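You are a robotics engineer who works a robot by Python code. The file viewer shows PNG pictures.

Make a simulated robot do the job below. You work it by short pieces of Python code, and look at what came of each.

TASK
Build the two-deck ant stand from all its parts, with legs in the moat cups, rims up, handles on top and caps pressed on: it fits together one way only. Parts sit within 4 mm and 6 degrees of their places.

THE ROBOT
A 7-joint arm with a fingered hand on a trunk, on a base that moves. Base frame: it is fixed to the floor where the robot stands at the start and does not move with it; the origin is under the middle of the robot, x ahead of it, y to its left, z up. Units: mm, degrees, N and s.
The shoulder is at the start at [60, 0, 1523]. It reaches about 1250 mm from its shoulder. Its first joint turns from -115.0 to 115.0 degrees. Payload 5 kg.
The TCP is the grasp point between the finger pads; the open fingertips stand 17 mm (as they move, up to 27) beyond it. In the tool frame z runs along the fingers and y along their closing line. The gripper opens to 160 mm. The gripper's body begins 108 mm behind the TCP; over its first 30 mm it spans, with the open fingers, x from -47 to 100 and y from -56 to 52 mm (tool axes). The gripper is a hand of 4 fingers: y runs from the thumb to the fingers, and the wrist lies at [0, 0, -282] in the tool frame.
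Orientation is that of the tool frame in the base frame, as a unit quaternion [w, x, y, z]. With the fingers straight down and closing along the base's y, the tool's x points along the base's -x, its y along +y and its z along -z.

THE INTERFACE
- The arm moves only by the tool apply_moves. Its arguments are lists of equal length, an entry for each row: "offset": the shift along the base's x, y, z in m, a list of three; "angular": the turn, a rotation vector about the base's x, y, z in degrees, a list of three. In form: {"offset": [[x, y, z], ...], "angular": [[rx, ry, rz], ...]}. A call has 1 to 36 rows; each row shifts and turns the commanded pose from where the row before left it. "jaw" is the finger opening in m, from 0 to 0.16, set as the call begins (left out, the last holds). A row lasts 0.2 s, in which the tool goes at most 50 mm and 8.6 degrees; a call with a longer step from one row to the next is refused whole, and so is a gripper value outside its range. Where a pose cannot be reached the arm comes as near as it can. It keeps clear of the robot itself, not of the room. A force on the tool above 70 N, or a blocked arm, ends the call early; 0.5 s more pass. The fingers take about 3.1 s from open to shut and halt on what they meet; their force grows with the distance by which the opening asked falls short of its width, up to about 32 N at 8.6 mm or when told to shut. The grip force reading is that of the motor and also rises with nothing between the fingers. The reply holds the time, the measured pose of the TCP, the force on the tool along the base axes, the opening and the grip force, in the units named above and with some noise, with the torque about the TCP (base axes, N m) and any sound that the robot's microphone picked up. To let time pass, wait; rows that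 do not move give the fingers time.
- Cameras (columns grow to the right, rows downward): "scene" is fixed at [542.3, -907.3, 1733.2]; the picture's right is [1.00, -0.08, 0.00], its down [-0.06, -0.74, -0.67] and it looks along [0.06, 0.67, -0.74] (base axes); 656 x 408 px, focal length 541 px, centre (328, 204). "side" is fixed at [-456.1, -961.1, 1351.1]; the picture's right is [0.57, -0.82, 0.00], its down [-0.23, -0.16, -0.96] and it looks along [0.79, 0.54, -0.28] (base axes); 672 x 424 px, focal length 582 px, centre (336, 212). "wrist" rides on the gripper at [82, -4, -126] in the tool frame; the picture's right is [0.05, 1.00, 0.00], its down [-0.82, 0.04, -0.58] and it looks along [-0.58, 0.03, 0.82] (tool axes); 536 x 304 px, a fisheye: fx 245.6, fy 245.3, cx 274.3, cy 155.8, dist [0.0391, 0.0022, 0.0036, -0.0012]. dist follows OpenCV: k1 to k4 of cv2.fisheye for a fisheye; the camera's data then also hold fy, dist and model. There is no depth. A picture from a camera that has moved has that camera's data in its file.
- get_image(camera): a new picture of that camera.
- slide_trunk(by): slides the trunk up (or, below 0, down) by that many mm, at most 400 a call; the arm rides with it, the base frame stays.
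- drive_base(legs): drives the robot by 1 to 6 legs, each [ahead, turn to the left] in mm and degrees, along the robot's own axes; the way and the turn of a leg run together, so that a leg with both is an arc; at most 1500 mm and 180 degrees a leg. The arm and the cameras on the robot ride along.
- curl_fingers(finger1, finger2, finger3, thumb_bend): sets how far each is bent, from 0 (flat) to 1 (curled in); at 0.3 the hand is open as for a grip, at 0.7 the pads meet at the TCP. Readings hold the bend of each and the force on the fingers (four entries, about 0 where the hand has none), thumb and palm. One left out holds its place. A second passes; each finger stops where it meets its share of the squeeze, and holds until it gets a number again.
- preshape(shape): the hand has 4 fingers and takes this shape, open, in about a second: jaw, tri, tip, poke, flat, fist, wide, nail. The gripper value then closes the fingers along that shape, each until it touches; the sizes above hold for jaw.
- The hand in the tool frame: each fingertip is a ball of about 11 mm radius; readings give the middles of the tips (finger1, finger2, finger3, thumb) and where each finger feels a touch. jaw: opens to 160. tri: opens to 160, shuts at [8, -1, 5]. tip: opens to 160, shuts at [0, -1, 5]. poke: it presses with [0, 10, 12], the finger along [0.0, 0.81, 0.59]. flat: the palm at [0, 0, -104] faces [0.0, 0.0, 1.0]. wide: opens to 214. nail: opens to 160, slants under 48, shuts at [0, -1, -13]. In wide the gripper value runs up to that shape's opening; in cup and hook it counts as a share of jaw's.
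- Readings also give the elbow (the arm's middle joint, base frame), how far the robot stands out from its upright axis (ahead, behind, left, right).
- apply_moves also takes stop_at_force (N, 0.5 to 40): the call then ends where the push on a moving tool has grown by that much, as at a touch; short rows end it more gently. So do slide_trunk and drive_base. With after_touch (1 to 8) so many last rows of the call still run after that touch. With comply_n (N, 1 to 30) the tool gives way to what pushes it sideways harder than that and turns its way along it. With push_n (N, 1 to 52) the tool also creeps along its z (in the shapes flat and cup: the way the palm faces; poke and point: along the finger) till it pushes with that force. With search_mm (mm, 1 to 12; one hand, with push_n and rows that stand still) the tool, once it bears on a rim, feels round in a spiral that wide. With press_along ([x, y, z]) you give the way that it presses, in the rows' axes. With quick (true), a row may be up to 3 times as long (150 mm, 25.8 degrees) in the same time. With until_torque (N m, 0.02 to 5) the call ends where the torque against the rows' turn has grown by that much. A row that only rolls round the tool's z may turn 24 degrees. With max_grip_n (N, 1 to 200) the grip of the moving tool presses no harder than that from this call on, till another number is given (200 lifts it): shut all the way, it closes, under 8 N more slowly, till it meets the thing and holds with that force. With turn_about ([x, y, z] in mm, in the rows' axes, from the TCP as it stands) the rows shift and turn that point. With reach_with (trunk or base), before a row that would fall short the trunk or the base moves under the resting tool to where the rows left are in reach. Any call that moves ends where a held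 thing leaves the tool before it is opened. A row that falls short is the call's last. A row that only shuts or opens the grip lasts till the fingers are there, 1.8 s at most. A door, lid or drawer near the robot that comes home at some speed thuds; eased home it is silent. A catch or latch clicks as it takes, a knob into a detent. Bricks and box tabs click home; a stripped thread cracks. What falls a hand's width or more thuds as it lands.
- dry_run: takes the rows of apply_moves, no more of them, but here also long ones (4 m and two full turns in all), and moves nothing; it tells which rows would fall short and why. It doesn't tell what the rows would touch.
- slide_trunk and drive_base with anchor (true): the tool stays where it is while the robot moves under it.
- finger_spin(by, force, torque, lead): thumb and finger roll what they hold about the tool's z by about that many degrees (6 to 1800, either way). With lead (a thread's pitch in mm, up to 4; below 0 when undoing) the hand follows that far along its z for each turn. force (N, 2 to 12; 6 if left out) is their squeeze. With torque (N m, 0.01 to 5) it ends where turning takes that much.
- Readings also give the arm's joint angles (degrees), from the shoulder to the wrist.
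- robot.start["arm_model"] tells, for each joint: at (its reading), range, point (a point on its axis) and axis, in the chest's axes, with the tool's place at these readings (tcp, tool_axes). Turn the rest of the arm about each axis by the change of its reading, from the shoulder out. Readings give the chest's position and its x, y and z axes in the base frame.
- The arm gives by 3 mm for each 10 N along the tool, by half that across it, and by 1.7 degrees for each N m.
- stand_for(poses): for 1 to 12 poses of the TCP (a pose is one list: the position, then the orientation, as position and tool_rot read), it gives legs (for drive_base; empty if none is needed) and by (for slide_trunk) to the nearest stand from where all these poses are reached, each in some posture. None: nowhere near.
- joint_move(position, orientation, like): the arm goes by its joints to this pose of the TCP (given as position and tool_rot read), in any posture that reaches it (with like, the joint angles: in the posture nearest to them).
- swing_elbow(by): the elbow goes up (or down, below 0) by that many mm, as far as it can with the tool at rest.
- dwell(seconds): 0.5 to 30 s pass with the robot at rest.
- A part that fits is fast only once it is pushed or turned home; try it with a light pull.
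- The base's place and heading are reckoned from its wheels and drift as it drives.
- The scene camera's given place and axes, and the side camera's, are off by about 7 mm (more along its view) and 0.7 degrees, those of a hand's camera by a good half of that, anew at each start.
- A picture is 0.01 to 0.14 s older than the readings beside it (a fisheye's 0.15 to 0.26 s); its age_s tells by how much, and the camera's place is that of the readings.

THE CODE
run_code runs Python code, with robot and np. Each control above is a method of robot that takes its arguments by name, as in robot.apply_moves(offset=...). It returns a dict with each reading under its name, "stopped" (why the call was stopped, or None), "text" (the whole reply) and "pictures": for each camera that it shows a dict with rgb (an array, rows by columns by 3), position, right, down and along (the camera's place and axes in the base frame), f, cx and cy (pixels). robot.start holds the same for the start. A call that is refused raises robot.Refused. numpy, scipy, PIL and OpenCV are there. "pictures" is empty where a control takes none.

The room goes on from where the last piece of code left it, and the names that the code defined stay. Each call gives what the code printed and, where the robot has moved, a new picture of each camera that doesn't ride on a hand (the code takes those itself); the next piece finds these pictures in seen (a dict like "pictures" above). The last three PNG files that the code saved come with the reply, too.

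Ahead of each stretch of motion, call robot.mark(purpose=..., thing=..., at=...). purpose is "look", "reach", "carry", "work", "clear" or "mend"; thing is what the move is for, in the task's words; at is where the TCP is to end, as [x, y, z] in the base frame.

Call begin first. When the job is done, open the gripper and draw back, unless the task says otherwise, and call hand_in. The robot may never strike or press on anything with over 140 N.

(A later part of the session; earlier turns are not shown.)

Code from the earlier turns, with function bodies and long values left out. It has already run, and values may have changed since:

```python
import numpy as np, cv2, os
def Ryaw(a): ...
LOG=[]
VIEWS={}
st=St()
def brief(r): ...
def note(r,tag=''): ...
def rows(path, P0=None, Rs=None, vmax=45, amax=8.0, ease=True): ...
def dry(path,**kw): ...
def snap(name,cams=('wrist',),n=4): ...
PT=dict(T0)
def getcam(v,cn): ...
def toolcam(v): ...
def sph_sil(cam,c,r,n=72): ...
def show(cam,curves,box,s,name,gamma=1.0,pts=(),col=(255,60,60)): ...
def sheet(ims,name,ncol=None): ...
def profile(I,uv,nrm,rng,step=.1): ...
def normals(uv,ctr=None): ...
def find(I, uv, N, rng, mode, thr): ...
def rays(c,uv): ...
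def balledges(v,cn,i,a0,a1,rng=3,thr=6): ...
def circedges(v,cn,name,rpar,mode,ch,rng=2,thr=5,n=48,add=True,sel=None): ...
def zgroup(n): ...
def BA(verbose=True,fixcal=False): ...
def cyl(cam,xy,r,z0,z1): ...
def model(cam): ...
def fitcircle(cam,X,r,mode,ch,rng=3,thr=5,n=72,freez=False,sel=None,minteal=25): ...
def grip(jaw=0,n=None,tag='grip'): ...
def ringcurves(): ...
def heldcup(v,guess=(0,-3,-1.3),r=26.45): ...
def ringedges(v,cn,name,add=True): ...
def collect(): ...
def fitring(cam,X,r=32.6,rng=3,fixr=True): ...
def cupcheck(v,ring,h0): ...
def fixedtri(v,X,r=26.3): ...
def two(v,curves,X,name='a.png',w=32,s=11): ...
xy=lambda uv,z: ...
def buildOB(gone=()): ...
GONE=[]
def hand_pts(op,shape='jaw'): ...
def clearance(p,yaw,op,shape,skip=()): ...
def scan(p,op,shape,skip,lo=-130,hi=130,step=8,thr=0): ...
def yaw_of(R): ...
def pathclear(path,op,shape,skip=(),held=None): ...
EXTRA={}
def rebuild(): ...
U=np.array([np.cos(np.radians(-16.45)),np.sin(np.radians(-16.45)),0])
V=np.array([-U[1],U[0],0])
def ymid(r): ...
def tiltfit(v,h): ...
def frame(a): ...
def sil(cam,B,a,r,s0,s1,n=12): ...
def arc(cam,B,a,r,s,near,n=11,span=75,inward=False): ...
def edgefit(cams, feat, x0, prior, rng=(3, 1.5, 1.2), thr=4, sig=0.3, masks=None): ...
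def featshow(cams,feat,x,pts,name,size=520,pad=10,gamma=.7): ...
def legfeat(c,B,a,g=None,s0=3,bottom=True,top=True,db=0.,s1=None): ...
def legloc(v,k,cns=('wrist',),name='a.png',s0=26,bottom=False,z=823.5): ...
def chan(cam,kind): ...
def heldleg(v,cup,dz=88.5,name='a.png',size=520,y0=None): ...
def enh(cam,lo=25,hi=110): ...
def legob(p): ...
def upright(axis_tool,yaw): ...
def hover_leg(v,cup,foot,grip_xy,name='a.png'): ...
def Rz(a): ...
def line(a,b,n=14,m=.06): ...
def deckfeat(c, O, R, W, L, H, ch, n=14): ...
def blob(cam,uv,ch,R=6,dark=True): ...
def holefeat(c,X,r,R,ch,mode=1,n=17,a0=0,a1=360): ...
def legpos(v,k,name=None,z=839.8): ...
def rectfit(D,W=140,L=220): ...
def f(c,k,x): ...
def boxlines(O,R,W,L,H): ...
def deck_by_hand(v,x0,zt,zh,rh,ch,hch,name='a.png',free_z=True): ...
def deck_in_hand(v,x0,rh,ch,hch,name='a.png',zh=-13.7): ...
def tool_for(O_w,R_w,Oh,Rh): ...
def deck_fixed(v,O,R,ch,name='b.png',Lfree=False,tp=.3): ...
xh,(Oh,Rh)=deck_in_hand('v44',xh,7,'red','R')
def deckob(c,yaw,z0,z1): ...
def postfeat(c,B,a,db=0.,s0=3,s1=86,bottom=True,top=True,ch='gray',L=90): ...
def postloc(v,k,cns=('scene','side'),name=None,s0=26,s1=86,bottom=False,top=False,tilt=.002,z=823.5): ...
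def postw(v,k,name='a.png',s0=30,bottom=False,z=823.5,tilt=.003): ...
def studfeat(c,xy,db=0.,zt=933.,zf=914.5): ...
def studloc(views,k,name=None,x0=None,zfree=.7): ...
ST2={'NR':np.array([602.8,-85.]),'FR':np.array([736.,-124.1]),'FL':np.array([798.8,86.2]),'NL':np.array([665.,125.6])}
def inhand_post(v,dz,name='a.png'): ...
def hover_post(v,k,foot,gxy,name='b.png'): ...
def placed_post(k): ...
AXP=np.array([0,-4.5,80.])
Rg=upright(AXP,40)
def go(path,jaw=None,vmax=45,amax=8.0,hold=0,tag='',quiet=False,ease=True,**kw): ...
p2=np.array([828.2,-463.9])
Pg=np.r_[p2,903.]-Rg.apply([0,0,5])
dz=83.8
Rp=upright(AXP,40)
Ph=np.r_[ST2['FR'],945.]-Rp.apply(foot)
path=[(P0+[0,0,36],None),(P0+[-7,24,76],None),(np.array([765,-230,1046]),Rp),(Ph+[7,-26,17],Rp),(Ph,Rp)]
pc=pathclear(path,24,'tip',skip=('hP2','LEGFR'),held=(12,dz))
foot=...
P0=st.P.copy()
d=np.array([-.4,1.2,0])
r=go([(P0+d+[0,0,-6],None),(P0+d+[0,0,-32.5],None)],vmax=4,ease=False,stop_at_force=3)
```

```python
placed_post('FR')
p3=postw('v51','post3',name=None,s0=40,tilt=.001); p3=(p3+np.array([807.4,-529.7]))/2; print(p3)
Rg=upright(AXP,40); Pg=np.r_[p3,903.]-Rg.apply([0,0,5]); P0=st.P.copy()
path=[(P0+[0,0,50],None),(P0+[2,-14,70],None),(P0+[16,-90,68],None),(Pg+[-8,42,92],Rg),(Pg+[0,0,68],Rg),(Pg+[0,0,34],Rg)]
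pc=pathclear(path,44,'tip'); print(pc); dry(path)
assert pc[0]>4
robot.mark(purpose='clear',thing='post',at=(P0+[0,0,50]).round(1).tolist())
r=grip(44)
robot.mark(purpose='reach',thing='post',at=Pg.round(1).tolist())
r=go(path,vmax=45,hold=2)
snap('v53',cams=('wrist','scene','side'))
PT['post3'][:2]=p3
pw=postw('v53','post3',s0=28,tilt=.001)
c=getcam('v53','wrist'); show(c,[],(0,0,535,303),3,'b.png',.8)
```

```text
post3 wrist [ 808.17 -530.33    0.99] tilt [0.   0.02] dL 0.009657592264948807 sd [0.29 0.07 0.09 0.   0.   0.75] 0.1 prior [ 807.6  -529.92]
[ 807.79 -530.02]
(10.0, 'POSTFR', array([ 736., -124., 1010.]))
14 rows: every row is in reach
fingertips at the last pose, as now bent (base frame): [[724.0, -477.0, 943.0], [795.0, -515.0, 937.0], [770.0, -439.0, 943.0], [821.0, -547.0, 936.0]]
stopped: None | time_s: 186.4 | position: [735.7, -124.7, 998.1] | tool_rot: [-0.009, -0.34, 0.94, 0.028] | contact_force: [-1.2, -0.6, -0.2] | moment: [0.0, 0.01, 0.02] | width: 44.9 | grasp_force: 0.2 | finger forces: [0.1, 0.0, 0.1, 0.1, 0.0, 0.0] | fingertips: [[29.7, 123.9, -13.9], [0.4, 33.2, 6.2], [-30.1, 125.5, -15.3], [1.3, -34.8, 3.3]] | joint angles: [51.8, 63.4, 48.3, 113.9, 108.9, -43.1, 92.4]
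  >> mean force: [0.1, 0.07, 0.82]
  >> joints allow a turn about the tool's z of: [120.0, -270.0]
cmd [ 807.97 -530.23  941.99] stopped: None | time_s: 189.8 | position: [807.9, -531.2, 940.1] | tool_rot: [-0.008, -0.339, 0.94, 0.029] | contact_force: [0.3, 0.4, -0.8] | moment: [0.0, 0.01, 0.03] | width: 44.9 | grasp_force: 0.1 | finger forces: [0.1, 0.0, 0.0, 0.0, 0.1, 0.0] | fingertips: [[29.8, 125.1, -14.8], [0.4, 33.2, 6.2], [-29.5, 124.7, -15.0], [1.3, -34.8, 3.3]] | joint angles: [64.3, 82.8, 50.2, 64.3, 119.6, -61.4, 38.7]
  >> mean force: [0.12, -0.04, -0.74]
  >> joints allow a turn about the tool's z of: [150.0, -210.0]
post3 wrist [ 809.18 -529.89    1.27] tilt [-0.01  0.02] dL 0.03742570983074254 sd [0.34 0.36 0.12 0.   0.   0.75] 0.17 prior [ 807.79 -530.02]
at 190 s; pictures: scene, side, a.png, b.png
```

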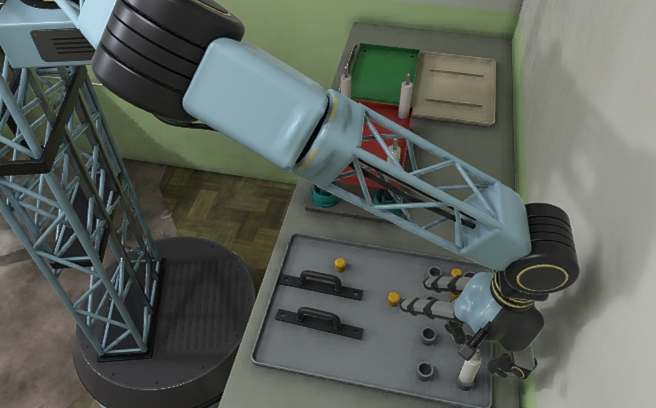

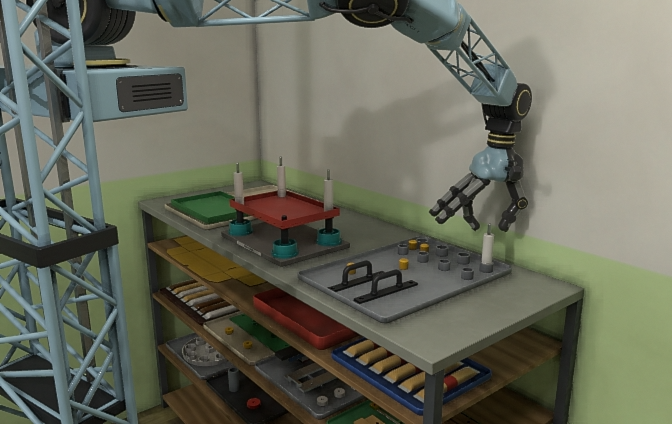

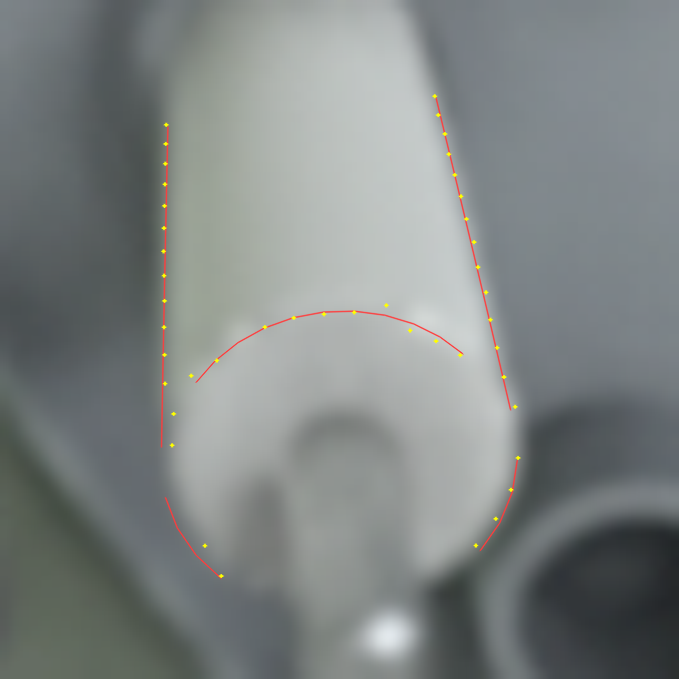

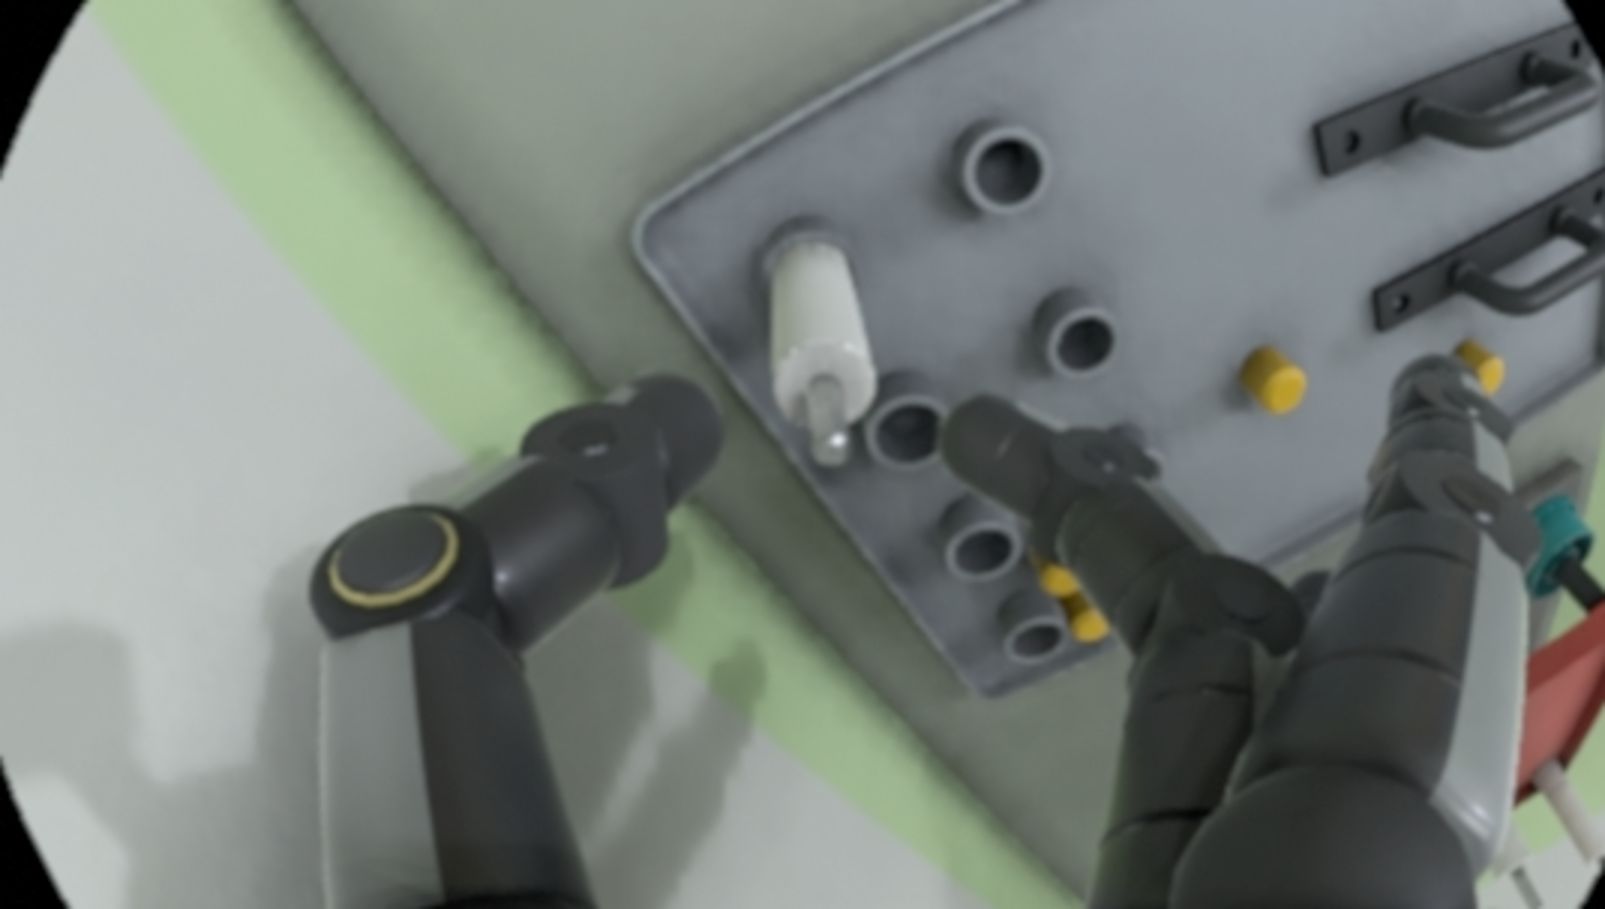

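```python
p3=np.array([808.6,-529.4]); Pg=np.r_[p3,903.5]-Rg.apply([0,0,5])
r=go([(Pg,Rg)],jaw=38,vmax=20,hold=1)
r=grip(0,14)
assert 19<r['width']<24
GONE.append('post3'); rebuild()
dz=r['position'][2]-823.5; foot=np.array([0,-4.1,dz]); Rp=upright(AXP,62)
Ph=np.r_[ST2['NR'],945.]-Rp.apply(foot); P0=st.P.copy()
path=[(P0+[0,0,36],None),(P0+[-12,22,74],None),(np.array([645,-200,1046]),Rp),(Ph+[10,-26,17],Rp),(Ph,Rp)]
pc=pathclear(path,24,'tip',skip=('hP3','LEGNR'),held=(12,dz)); print(pc); assert pc[0]>6
robot.mark(purpose='carry',thing='post',at=(Ph-[0,0,30]).round(1).tolist())
r=go(path[:1],vmax=14,ease=False,quiet=True); print(r['stopped'],r['position'],r['contact_force'],r['width'],r['finger forces'])
if not r['stopped'] and r['width']>18:
    r=go(path[1:],vmax=45,hold=2)
    snap('v54',cams=('wrist','scene','side'))
    foot,gxy=inhand_post('v54',dz)
    B0,Bf,sw=hover_post('v54','NR',foot,gxy)
```

```text
cmd [ 808.78 -529.62  908.49] stopped: None | time_s: 190.8 | position: [808.0, -530.2, 907.4] | tool_rot: [-0.009, -0.34, 0.94, 0.028] | contact_force: [-0.4, 0.3, 0.4] | moment: [-0.02, 0.0, -0.06] | width: 38.5 | grasp_force: 0.1 | finger forces: [0.1, 0.0, 0.0, 0.0, 0.0, 0.0] | fingertips: [[29.8, 125.1, -14.8], [0.7, 29.1, 5.8], [-30.9, 123.0, -13.4], [0.3, -31.0, 4.1]] | joint angles: [63.4, 85.4, 49.4, 62.3, 118.8, -60.1, 38.3]
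  >> joints allow a turn about the tool's z of: [150.0, -210.0]
stopped: None | time_s: 192.1 | position: [808.1, -530.4, 907.0] | tool_rot: [-0.009, -0.34, 0.94, 0.028] | contact_force: [-0.2, -0.9, -0.6] | moment: [0.0, 0.02, 0.02] | width: 19.4 | grasp_force: 14.3 | finger forces: [0.1, 10.1, 0.1, 0.1, 10.2, 0.0] | fingertips: [[30.0, 119.8, -10.3], [0.0, 19.9, 6.6], [-30.3, 116.1, -7.5], [-0.2, -21.5, 3.8]] | joint angles: [63.4, 85.4, 49.4, 62.3, 118.8, -60.0, 38.3]
  >> mean force: [-0.25, -0.11, 0.18]
  >> touch: [-, [-0.2, 12.1, 5.6], -, [0.5, -12.3, 5.4]]
  >> joints allow a turn about the tool's z of: [150.0, -210.0]
(16.7, 'held-deckr', array([ 603.,  -85., 1029.]))
None [809.4, -530.2, 943.9] [-0.7, 0.8, -0.8] 19.3 [0.0, 12.8, 0.0, 0.0, 12.8, 0.0]
cmd [ 603.33  -85.28 1028.6 ] stopped: None | time_s: 196.6 | position: [604.4, -87.3, 1027.1] | tool_rot: [-0.016, -0.512, 0.858, 0.023] | contact_force: [-0.2, 0.5, -1.5] | moment: [0.0, -0.01, 0.04] | width: 18.9 | grasp_force: 14.2 | finger forces: [0.1, 12.7, 0.0, 0.1, 12.7, 0.1] | fingertips: [[29.9, 100.1, 3.1], [0.7, 19.2, 5.5], [-29.7, 107.0, -0.9], [-0.2, -21.5, 3.8]] | joint angles: [57.2, 57.4, 51.3, 133.5, 97.2, -41.3, 88.2]
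  >> mean force: [0.13, 0.36, -0.68]
  >> touch: [-, [0.5, 11.8, 5.0], -, [-0.3, -11.2, 4.5]]
  >> joints allow a turn about the tool's z of: [140.0, -260.0]
in tool: foot [-0.25 -4.11] grip [0.2  0.37] db 0.29 sd [0.24 0.11 0.69 0.13 0.09] 0.09
by hand: foot [604.2  -87.21 944.08] tilt [-0.13 -0.12]
fixed: foot [604.9  -87.11 944.46] sd [0.29 0.44 0.39] tilt [ 0.11 -0.23] db [0.41 0.1 ] 0.06  stud-foot [-2.1   2.11]
stud by hand [602.87 -83.52   3.04] [0.9  1.35 1.32] stud-foot [-1.33  3.69]
at 197 s; pictures: scene, side, a.png, b.png, c.png
```

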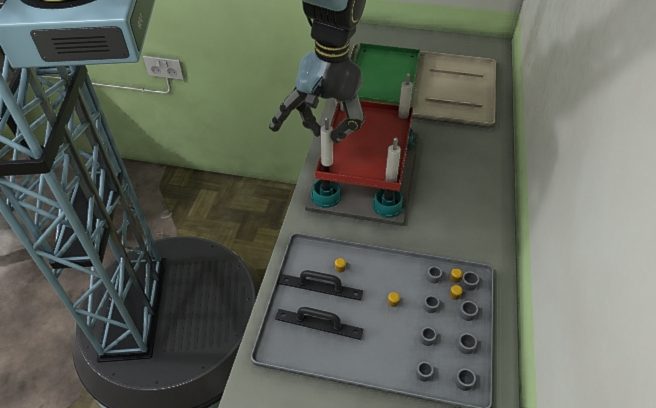

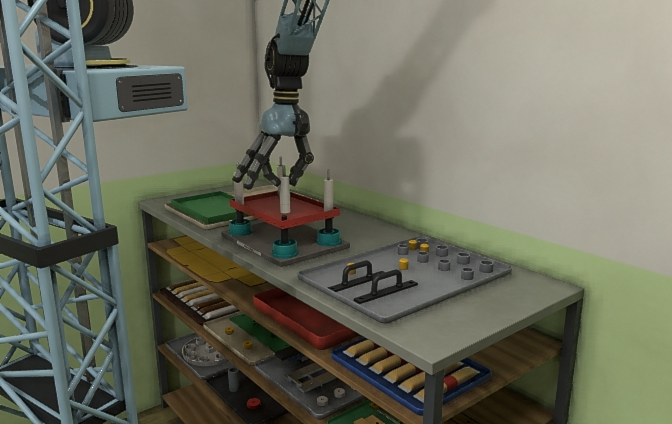

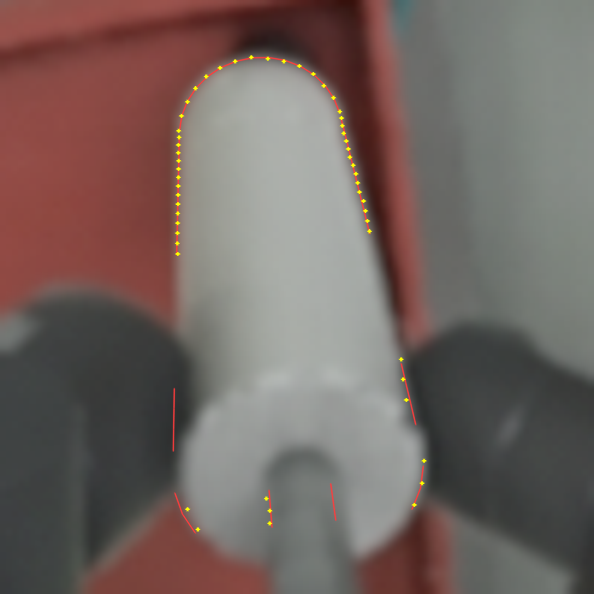

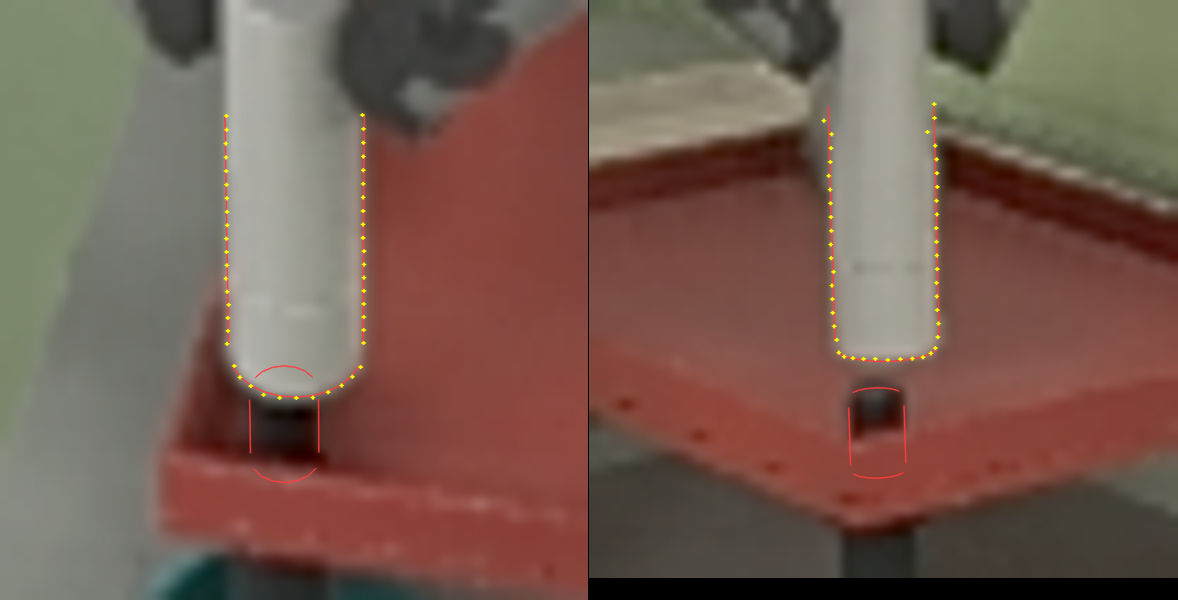

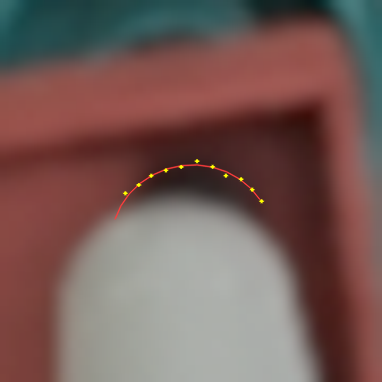

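```python
P0=st.P.copy(); d=np.array([-1.5,1.4,0])
r=go([(P0+d+[0,0,-6],None),(P0+d+[0,0,-32.5],None)],vmax=4,ease=False,stop_at_force=3)
print('foot z',r['position'][2]-dz)
snap('v55',cams=('wrist','scene','side'))
c=getcam('v55','scene'); show(c,[],(290,30,450,230),6,'a.png',.8)
c=getcam('v55','side'); show(c,[],(150,130,370,280),6,'b.png',.8)
```

```text
cmd [601.83 -83.88 999.  ] stopped: stopped in row 9: the force on the tool changed by as much as was asked; the commanded pose now lies on the row's line, as far along as the tool got | time_s: 199.1 | position: [601.9, -84.8, 999.0] | tool_rot: [-0.016, -0.512, 0.858, 0.023] | contact_force: [-0.1, -0.2, 0.5] | moment: [0.04, 0.0, 0.03] | width: 19.2 | grasp_force: 13.8 | finger forces: [0.0, 13.5, 0.0, 0.0, 13.7, 0.1] | fingertips: [[29.9, 100.1, 3.1], [0.7, 19.2, 5.5], [-29.7, 107.0, -0.9], [-0.8, -21.6, 4.3]] | joint angles: [55.6, 60.5, 48.6, 132.9, 92.2, -40.7, 91.7]
  >> touch: [-, [-0.1, 12.0, 5.4], -, [-0.2, -11.9, 4.3]]
  >> joints allow a turn about the tool's z of: [80.0, -260.0]
  >> stopped in row 9: the force on the tool changed by as much as was asked; the commanded pose now lies on the row's line, as far along as the tool got
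foot z 915.5
at 199 s; pictures: scene, side, a.png, b.png
```

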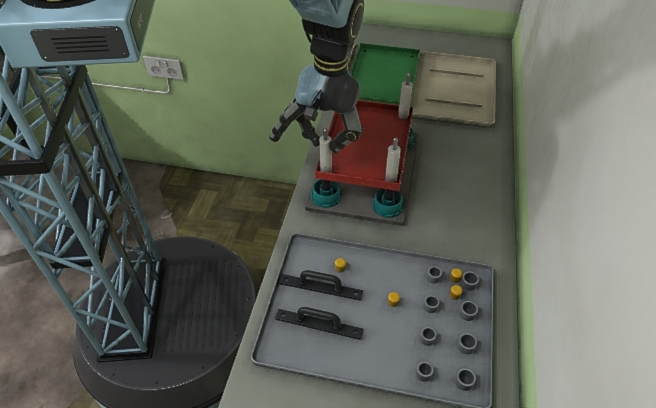

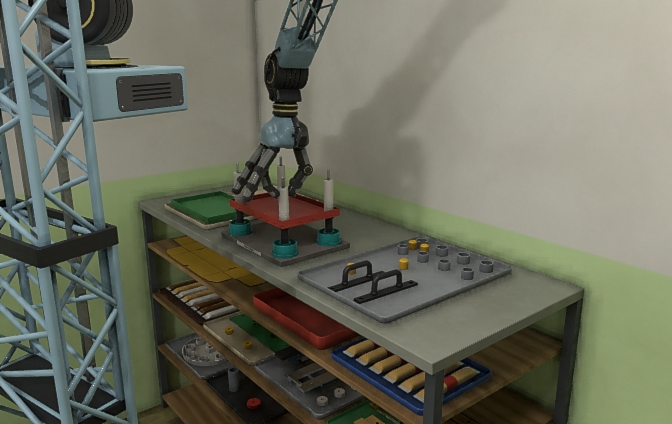

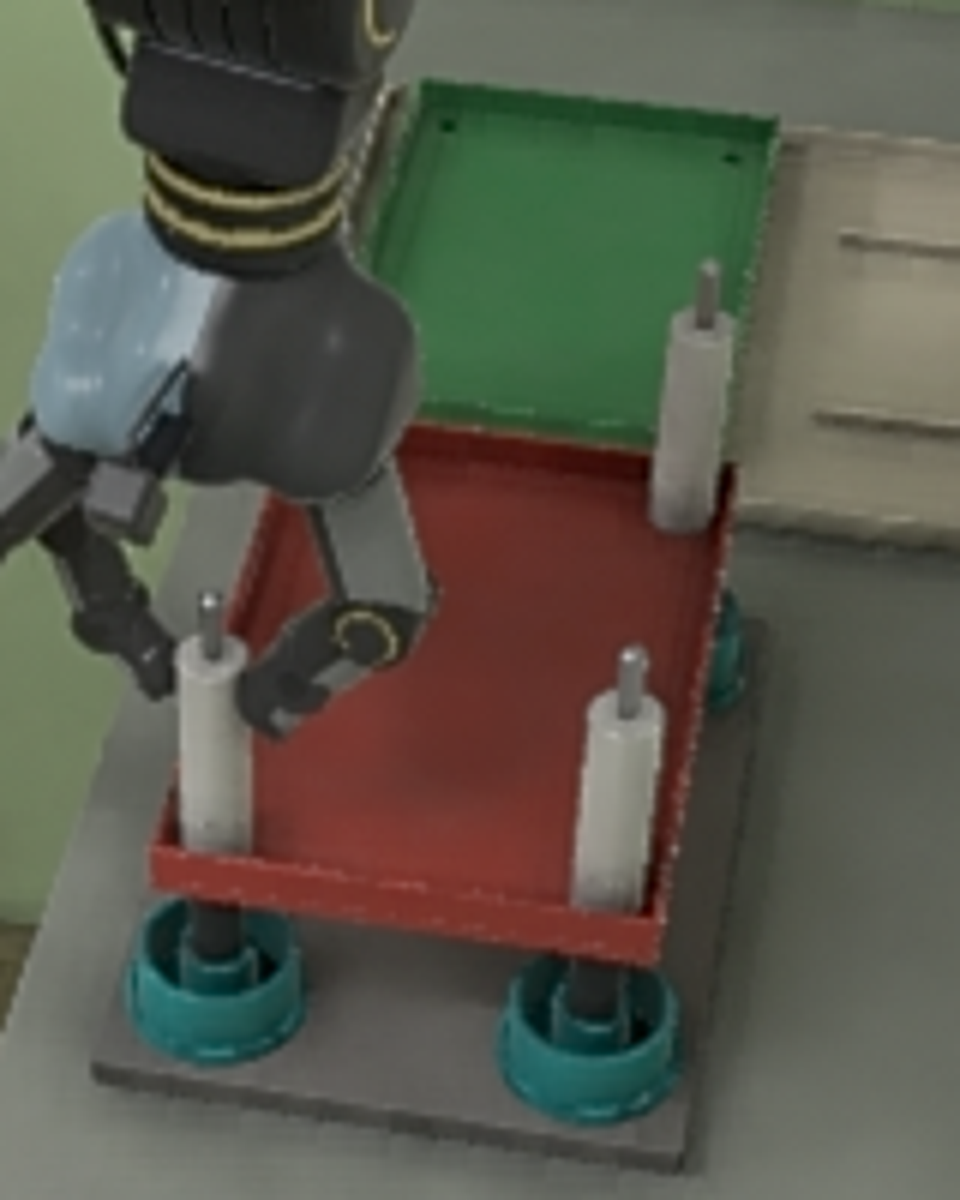

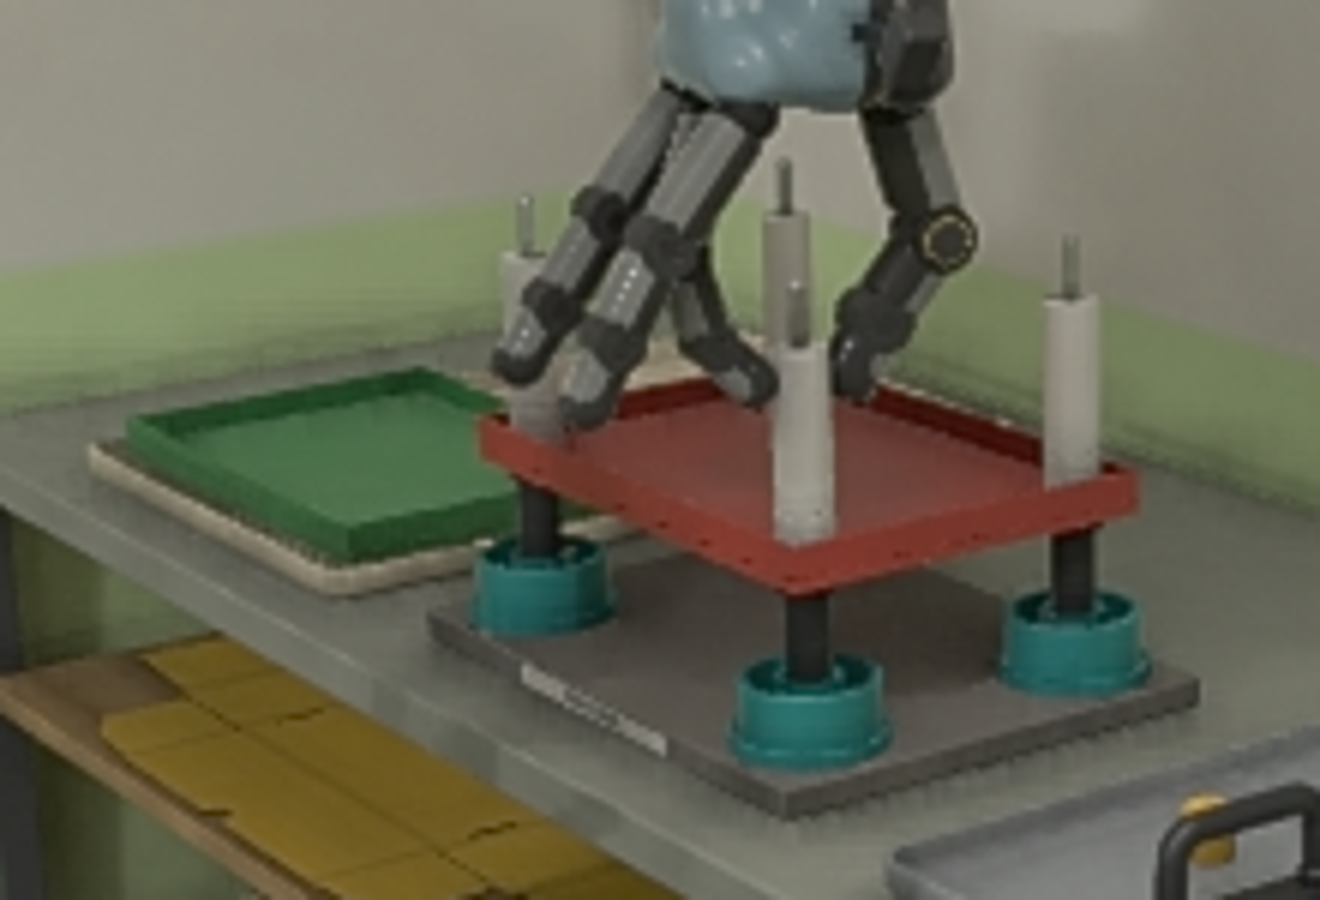

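```python
placed_post('NR')
for t,P,R,r_ in LOG:
    if 118<r_['time_s']<141.5: print(r_['time_s'],t,P.round(1),r_['position'],round(yaw_of(R),1),r_['width'],r_['contact_force'],r_.get('finger forces'),r_['fingertips'], r_.get('mean force'))
print([ (v,list(VIEWS[v].keys()),VIEWS[v][list(VIEWS[v].keys())[0]]['read']['time_s']) for v in VIEWS if v[1:].isdigit() and int(v[1:])>36])
print('xh',xh)
Og0=np.r_[(660.5*U+575*V)[:2],850]; print(Og0)
Og,Rgd=deck_fixed('v53',Og0,Rz(-16.5),'green',name='a.png')
```

```text
119.4  [603.8 -85.4 927.9] [603.8, -85.4, 927.9] 26.0 8.1 [0.1, 1.1, 1.0] [0.0, 13.3, 0.1, 0.0, 13.5, 0.1] [[29.9, 97.8, 1.8], [-0.3, 14.0, 5.6], [-29.7, 105.1, 1.0], [0.0, -16.5, 3.7]] None
121.1 grip [603.8 -85.4 927.9] [603.8, -85.5, 927.8] 26.0 35.8 [0.2, 0.1, 0.2] [0.0, 0.0, 0.0, 0.1, 0.0, 0.1] [[29.6, 124.2, -13.8], [-0.6, 28.5, 6.4], [-29.9, 124.3, -13.4], [0.3, -31.2, 3.7]] [0.08, -0.4, 0.38]
122.0  [603.8 -85.4 965. ] [602.9, -84.3, 965.3] 26.0 35.9 [-1.0, 0.4, 0.0] [0.0, 0.0, 0.1, 0.0, 0.0, 0.0] [[30.1, 123.1, -12.7], [-0.6, 28.5, 6.4], [-29.9, 124.8, -15.2], [0.3, -31.2, 3.7]] None
125.5  [992.2 311.2 950. ] [991.7, 312.3, 950.8] 73.6 160.2 [-0.2, -0.4, -0.8] [0.0, 0.1, 0.1, 0.1, 0.0, 0.0] [[30.1, 123.1, -12.7], [0.0, 91.5, 5.3], [-29.9, 124.8, -15.2], [-1.1, -92.5, 4.2]] None
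126.4  [992.2 311.2 950. ] [991.6, 312.3, 950.6] 73.6 204.5 [0.4, 0.0, -0.2] [0.1, 0.0, 0.0, 0.0, 0.0, 0.1] [[29.7, 114.8, -7.8], [-0.1, 117.3, -11.4], [-30.2, 118.9, -10.4], [-0.9, -118.6, -15.3]] None
128.4  [990.6 306.3 872. ] [991.1, 308.2, 872.7] 73.4 182.9 [-0.3, 0.1, -0.7] [0.1, 0.0, 0.0, 0.0, 0.0, 0.1] [[29.9, 103.2, -1.9], [-0.3, 103.1, -0.8], [-29.6, 102.6, -1.9], [0.1, -105.3, -3.6]] [0.56, 0.12, 0.0]
130.2  [991.7 304.9 843.5] [993.7, 305.8, 845.1] 73.4 182.9 [-0.4, -0.6, 2.5] [1.0, 1.0, 0.2, 0.0, 1.2, 0.0] [[29.9, 103.2, -1.9], [-0.3, 103.1, -0.8], [-29.6, 102.6, -1.9], [0.1, -105.3, -3.6]] None
131.3 grip [991.7 304.9 843.5] [992.5, 306.5, 845.8] 73.4 180.8 [0.1, -0.1, 4.3] [9.0, 8.9, 8.0, 0.0, 26.5, 0.0] [[29.6, 99.3, 0.0], [0.2, 101.3, 0.3], [-30.3, 100.1, -0.3], [0.1, -100.4, -0.6]] [-0.46, 0.19, 3.69]
132.8  [991.7 304.9 870.5] [991.9, 306.8, 871.5] 73.4 180.8 [-0.9, -0.2, -3.0] [9.1, 9.0, 8.2, 0.1, 25.9, 0.0] [[29.6, 99.3, 0.0], [0.2, 101.3, 0.3], [-30.3, 100.1, -0.3], [0.1, -100.4, -0.6]] [-0.3, 0.27, -2.99]
136.8  [702.6  -0.6 953.8] [702.3, 0.0, 955.2] 73.6 177.5 [0.1, 0.3, -2.5] [8.7, 8.0, 7.0, 0.0, 23.4, 0.0] [[30.4, 100.4, 0.9], [-0.3, 99.9, 0.1], [-29.6, 99.1, 0.8], [0.0, -101.2, -0.8]] [-0.11, 0.0, -3.7]
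139.7  [702.1   1.  925.6] [702.1, 1.0, 925.6] 73.8 177.5 [-0.5, -0.5, -1.6] [8.8, 8.2, 7.1, 0.0, 23.5, 0.0] [[30.4, 100.4, 0.9], [-0.3, 99.9, 0.1], [-29.6, 99.1, 0.8], [0.0, -101.2, -0.8]] None
141.1 grip [702.1   1.  925.6] [702.2, 1.0, 925.5] 73.8 199.0 [0.0, -0.6, 0.1] [0.0, 0.0, 0.1, 0.1, 0.0, 0.0] [[30.3, 111.5, -7.1], [0.1, 111.0, -7.5], [-30.8, 111.0, -6.8], [0.4, -113.3, -9.5]] [0.06, -0.04, -0.15]
[('v37', ['wrist', 'scene', 'side'], 119.4), ('v38', ['wrist', 'scene', 'side'], 126.4), ('v39', ['wrist', 'scene', 'side'], 128.4), ('v40', ['wrist', 'scene', 'side'], 130.2), ('v41', ['wrist', 'scene', 'side'], 131.3), ('v42', ['wrist', 'scene', 'side'], 132.8), ('v43', ['wrist', 'scene', 'side'], 136.8), ('v44', ['wrist', 'scene', 'side'], 139.7), ('v45', ['wrist', 'scene', 'side'], 139.7), ('v46', ['wrist', 'scene', 'side'], 146.3), ('v47', ['wrist', 'scene', 'side'], 152.1), ('v48', ['wrist', 'scene', 'side'], 154.7), ('v49', ['wrist', 'scene', 'side'], 160.0), ('v50', ['wrist', 'scene', 'side'], 167.1), ('v51', ['wrist', 'scene', 'side'], 175.5), ('v52', ['wrist', 'scene', 'side'], 182.0), ('v53', ['wrist', 'scene', 'side'], 189.8), ('v54', ['wrist', 'scene', 'side'], 196.6), ('v55', ['wrist', 'scene', 'side'], 199.1)]
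xh [-0.71  0.93 -3.11 -0.19 -0.13  0.18]
[796.29 364.42 850.  ]
deck by fixed [796.67 362.49 850.92] angles [  0.13   0.07 -16.68] bias,dL,dH [ 0.48  0.23 -0.    0.  ] sd [0.53 0.92 0.4  0.18 0.23 0.26 0.36 0.36 0.02 0.02] 0.14
at 199 s; pictures: a.png
```

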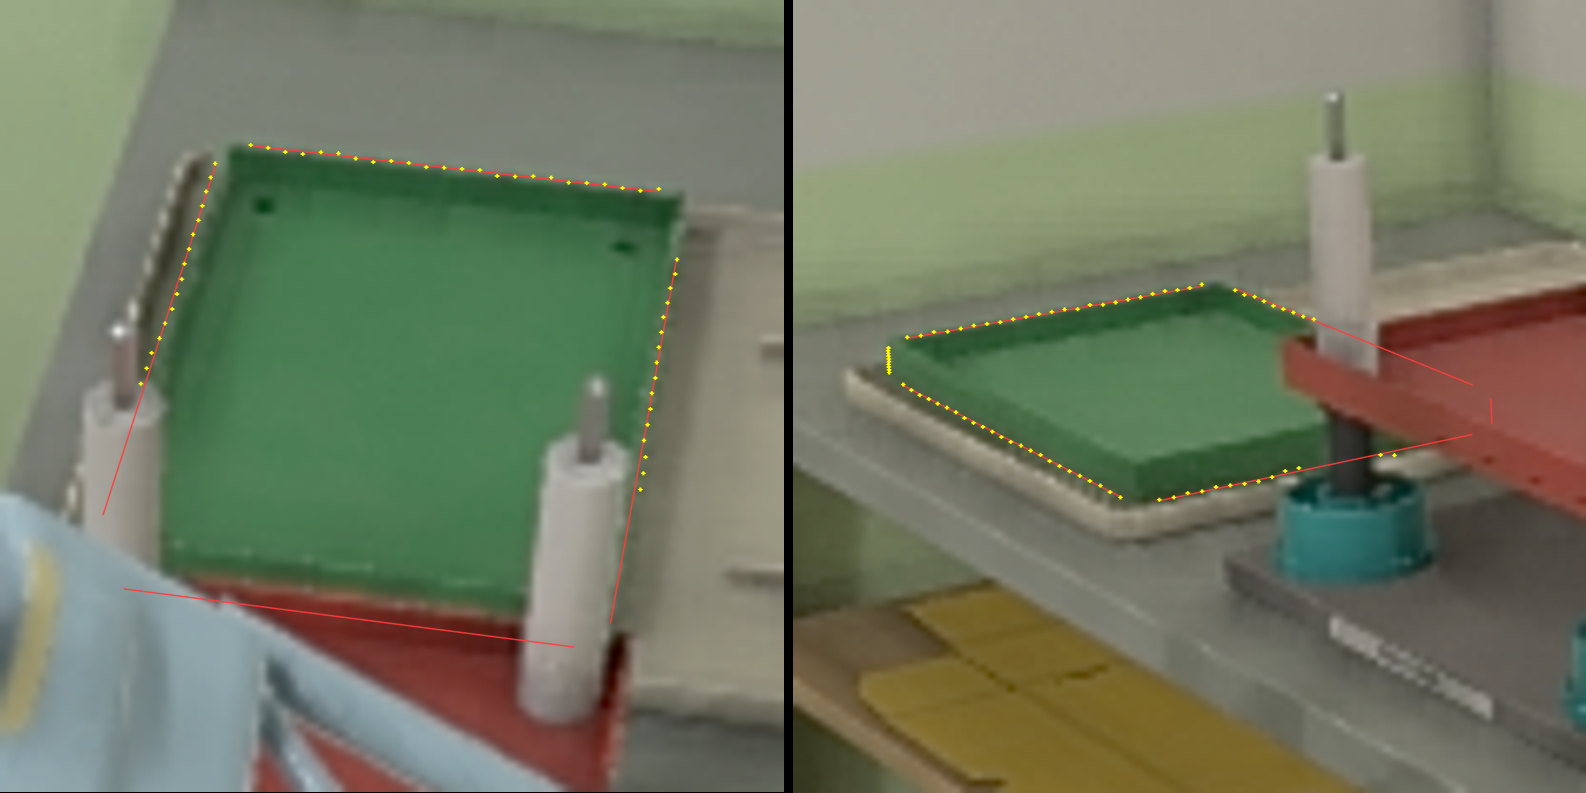

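```python
P0=st.P.copy(); Rd=Ryaw(73.4); Pd=np.array([797.2,362.3,845.])
path=[(P0+[0,0,50],None),(P0+[7,14,72],None),(np.array([742,180,1071]),Rd),(Pd+[-6,-20,140],Rd),(Pd+[0,0,100],Rd)]
EX=EXTRA.pop('deckg'); rebuild()
pc=pathclear(path,44,'tip'); print(pc, pathclear(path,150,'tip')); dry(path+[(Pd,Rd)])
assert pc[0]>4
robot.mark(purpose='clear',thing='post',at=(P0+[0,0,50]).round(1).tolist())
r=grip(44)
robot.mark(purpose='reach',thing='upper (green) deck',at=Pd.round(1).tolist())
r=go(path,vmax=45,jaw=160)
r=robot.preshape(shape='wide'); note(r,'wide'); brief(r)
r=go([(Pd+[0,0,27],Rd)],jaw=188,vmax=20,hold=2,max_grip_n=25)
snap('v56',cams=('wrist','scene','side'))
xg=deck_by_hand('v56',[796.7,362.5,-16.7],850.3,836.5,4.2,'green','G')
```

```text
(8.7, 'POSTNR', array([ 602.,  -84., 1011.])) (20.2, 'POSTFL', array([ 707.,  114., 1071.]))
17 rows: every row is in reach
fingertips at the last pose, as now bent (base frame): [[693.0, 362.0, 842.0], [779.0, 367.0, 839.0], [703.0, 421.0, 846.0], [817.0, 356.0, 841.0]]
stopped: None | time_s: 200.8 | position: [601.9, -84.8, 998.9] | tool_rot: [-0.016, -0.512, 0.858, 0.023] | contact_force: [0.4, -0.4, 0.3] | moment: [0.01, 0.04, 0.01] | width: 43.5 | grasp_force: 0.0 | finger forces: [0.0, 0.1, 0.0, 0.0, 0.0, 0.1] | fingertips: [[29.9, 121.5, -11.7], [0.1, 31.8, 5.8], [-30.1, 122.6, -11.9], [-0.1, -34.7, 4.1]] | joint angles: [55.6, 60.5, 48.6, 132.9, 92.2, -40.7, 91.7]
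  >> mean force: [0.1, -0.16, 0.49]
  >> joints allow a turn about the tool's z of: [80.0, -260.0]
cmd [797.2 362.3 945. ] stopped: None | time_s: 204.3 | position: [797.8, 362.3, 945.2] | tool_rot: [-0.001, -0.596, 0.803, 0.001] | contact_force: [0.3, -0.3, 0.3] | moment: [0.01, -0.01, 0.03] | width: 159.8 | grasp_force: 0.0 | finger forces: [0.1, 0.1, 0.0, 0.0, 0.1, 0.0] | fingertips: [[29.3, 123.2, -15.1], [0.7, 90.8, 6.8], [-29.4, 124.7, -14.1], [0.5, -93.0, 4.3]] | joint angles: [4.2, 78.0, 53.5, 90.3, 104.7, -54.4, 94.2]
  >> joints allow a turn about the tool's z of: [80.0, -260.0]
stopped: None | time_s: 205.2 | position: [797.5, 362.2, 945.4] | tool_rot: [0.0, -0.597, 0.803, 0.001] | contact_force: [0.2, 0.2, -0.5] | moment: [-0.02, 0.01, -0.01] | width: 212.5 | grasp_force: 0.0 | finger forces: [0.0, 0.0, 0.1, 0.1, 0.1, 0.0] | fingertips: [[29.8, 118.9, -12.3], [-0.5, 117.7, -11.5], [-30.7, 119.2, -12.0], [0.6, -118.4, -15.2]] | joint angles: [4.3, 77.9, 53.5, 90.5, 104.5, -54.2, 94.3]
cmd [797.2 362.3 872. ] stopped: None | time_s: 207.1 | position: [797.1, 362.7, 871.6] | tool_rot: [0.0, -0.597, 0.803, 0.002] | contact_force: [0.0, 0.0, 0.4] | moment: [0.01, 0.0, 0.0] | width: 188.0 | grasp_force: 0.1 | finger forces: [0.1, 0.0, 0.0, 0.0, 0.1, 0.0] | fingertips: [[29.8, 102.9, -1.3], [0.4, 103.2, -2.0], [-30.1, 104.5, -1.8], [-0.3, -103.0, -2.9]] | joint angles: [2.5, 84.7, 50.6, 86.1, 100.1, -51.4, 94.9]
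  >> mean force: [0.44, 0.44, -0.03]
  >> joints allow a turn about the tool's z of: [80.0, -260.0]
deck by hand [797.85 365.75 -16.7   -0.04] [0.15 0.29 0.09 0.18] 0.2
at 207 s; pictures: scene, side, a.png
```

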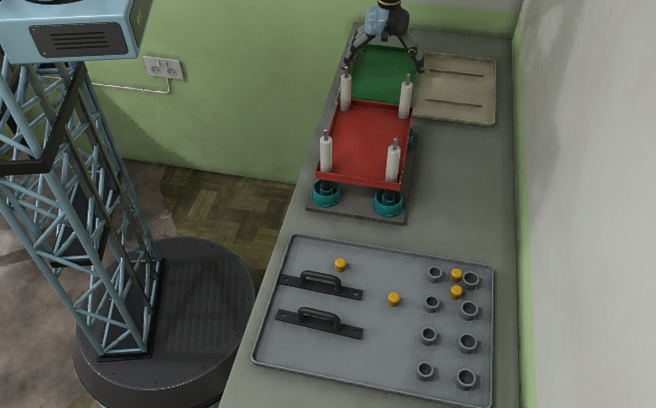

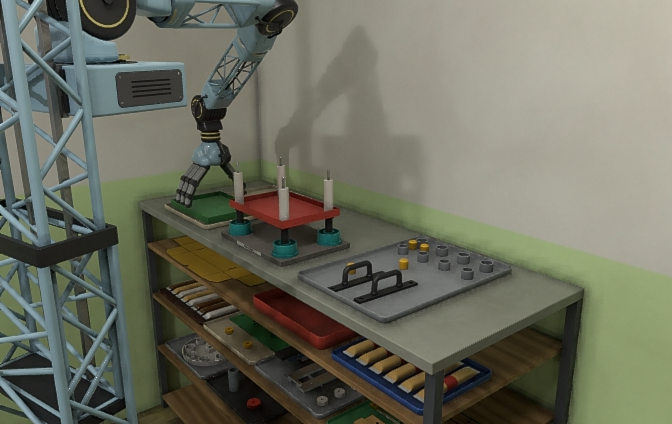

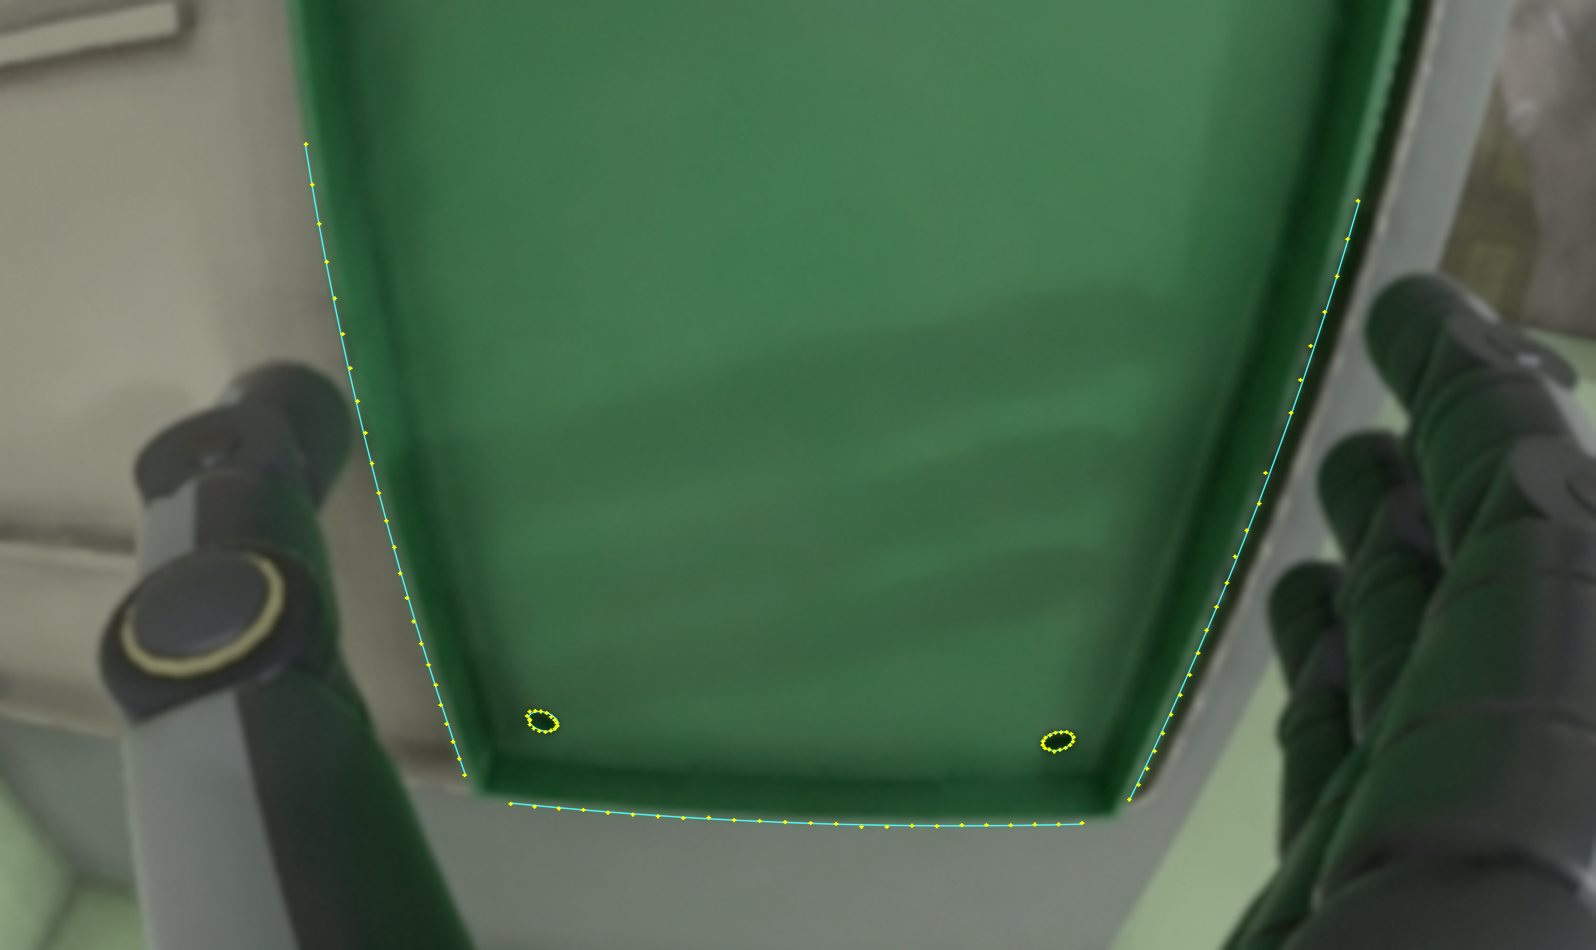

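```python
Pd=st.P+.5*U+2.*V; Pd[2]=845.3
r=go([(Pd+[0,0,14],Rd),(Pd,Rd)],jaw=192,vmax=6,ease=False,stop_at_force=3)
if r['position'][2]<848: r=grip(0,25)
snap('v57',cams=('wrist','scene','side'))
xh,(Oh,Rh)=deck_in_hand('v57',[-.7,.9,-5,0,0,0],4.2,'green','G')
```

```text
cmd [798.25 364.08 845.3 ] stopped: None | time_s: 208.6 | position: [797.6, 363.8, 844.2] | tool_rot: [-0.001, -0.597, 0.803, 0.001] | contact_force: [0.0, 0.0, 0.0] | moment: [0.0, -0.02, -0.01] | width: 192.7 | grasp_force: 0.1 | finger forces: [0.1, 0.1, 0.1, 0.1, 0.0, 0.1] | fingertips: [[30.3, 106.9, -3.8], [0.1, 107.2, -3.7], [-29.8, 105.9, -4.0], [0.0, -107.9, -6.6]] | joint angles: [1.5, 86.9, 49.7, 83.8, 99.3, -50.4, 94.5]
  >> joints allow a turn about the tool's z of: [80.0, -260.0]
stopped: None | time_s: 209.8 | position: [797.2, 363.0, 846.2] | tool_rot: [0.0, -0.597, 0.803, 0.002] | contact_force: [-3.1, 0.1, 3.5] | moment: [0.02, 0.03, 0.0] | width: 182.1 | grasp_force: 24.5 | finger forces: [7.0, 6.7, 6.5, 0.0, 18.4, 0.1] | fingertips: [[29.7, 98.9, 0.0], [0.3, 99.4, 1.3], [-30.8, 98.8, 1.3], [-0.3, -100.8, -2.2]] | joint angles: [1.6, 86.8, 49.7, 83.9, 99.4, -50.4, 94.5]
  >> mean force: [-0.58, 0.09, 0.78]
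  >> touch: [[30.5, 89.0, -5.5], [-0.6, 89.3, -6.7], [-30.2, 89.8, -5.8], [0.3, -91.6, -6.3]]
  >> joints allow a turn about the tool's z of: [80.0, -260.0]
deck in tool [-0.72  0.55 -4.24  0.16  0.01 -0.01] sd [0.36 0.15 0.1  0.12 0.07 0.06] 0.12
at 210 s; pictures: scene, side, a.png
```

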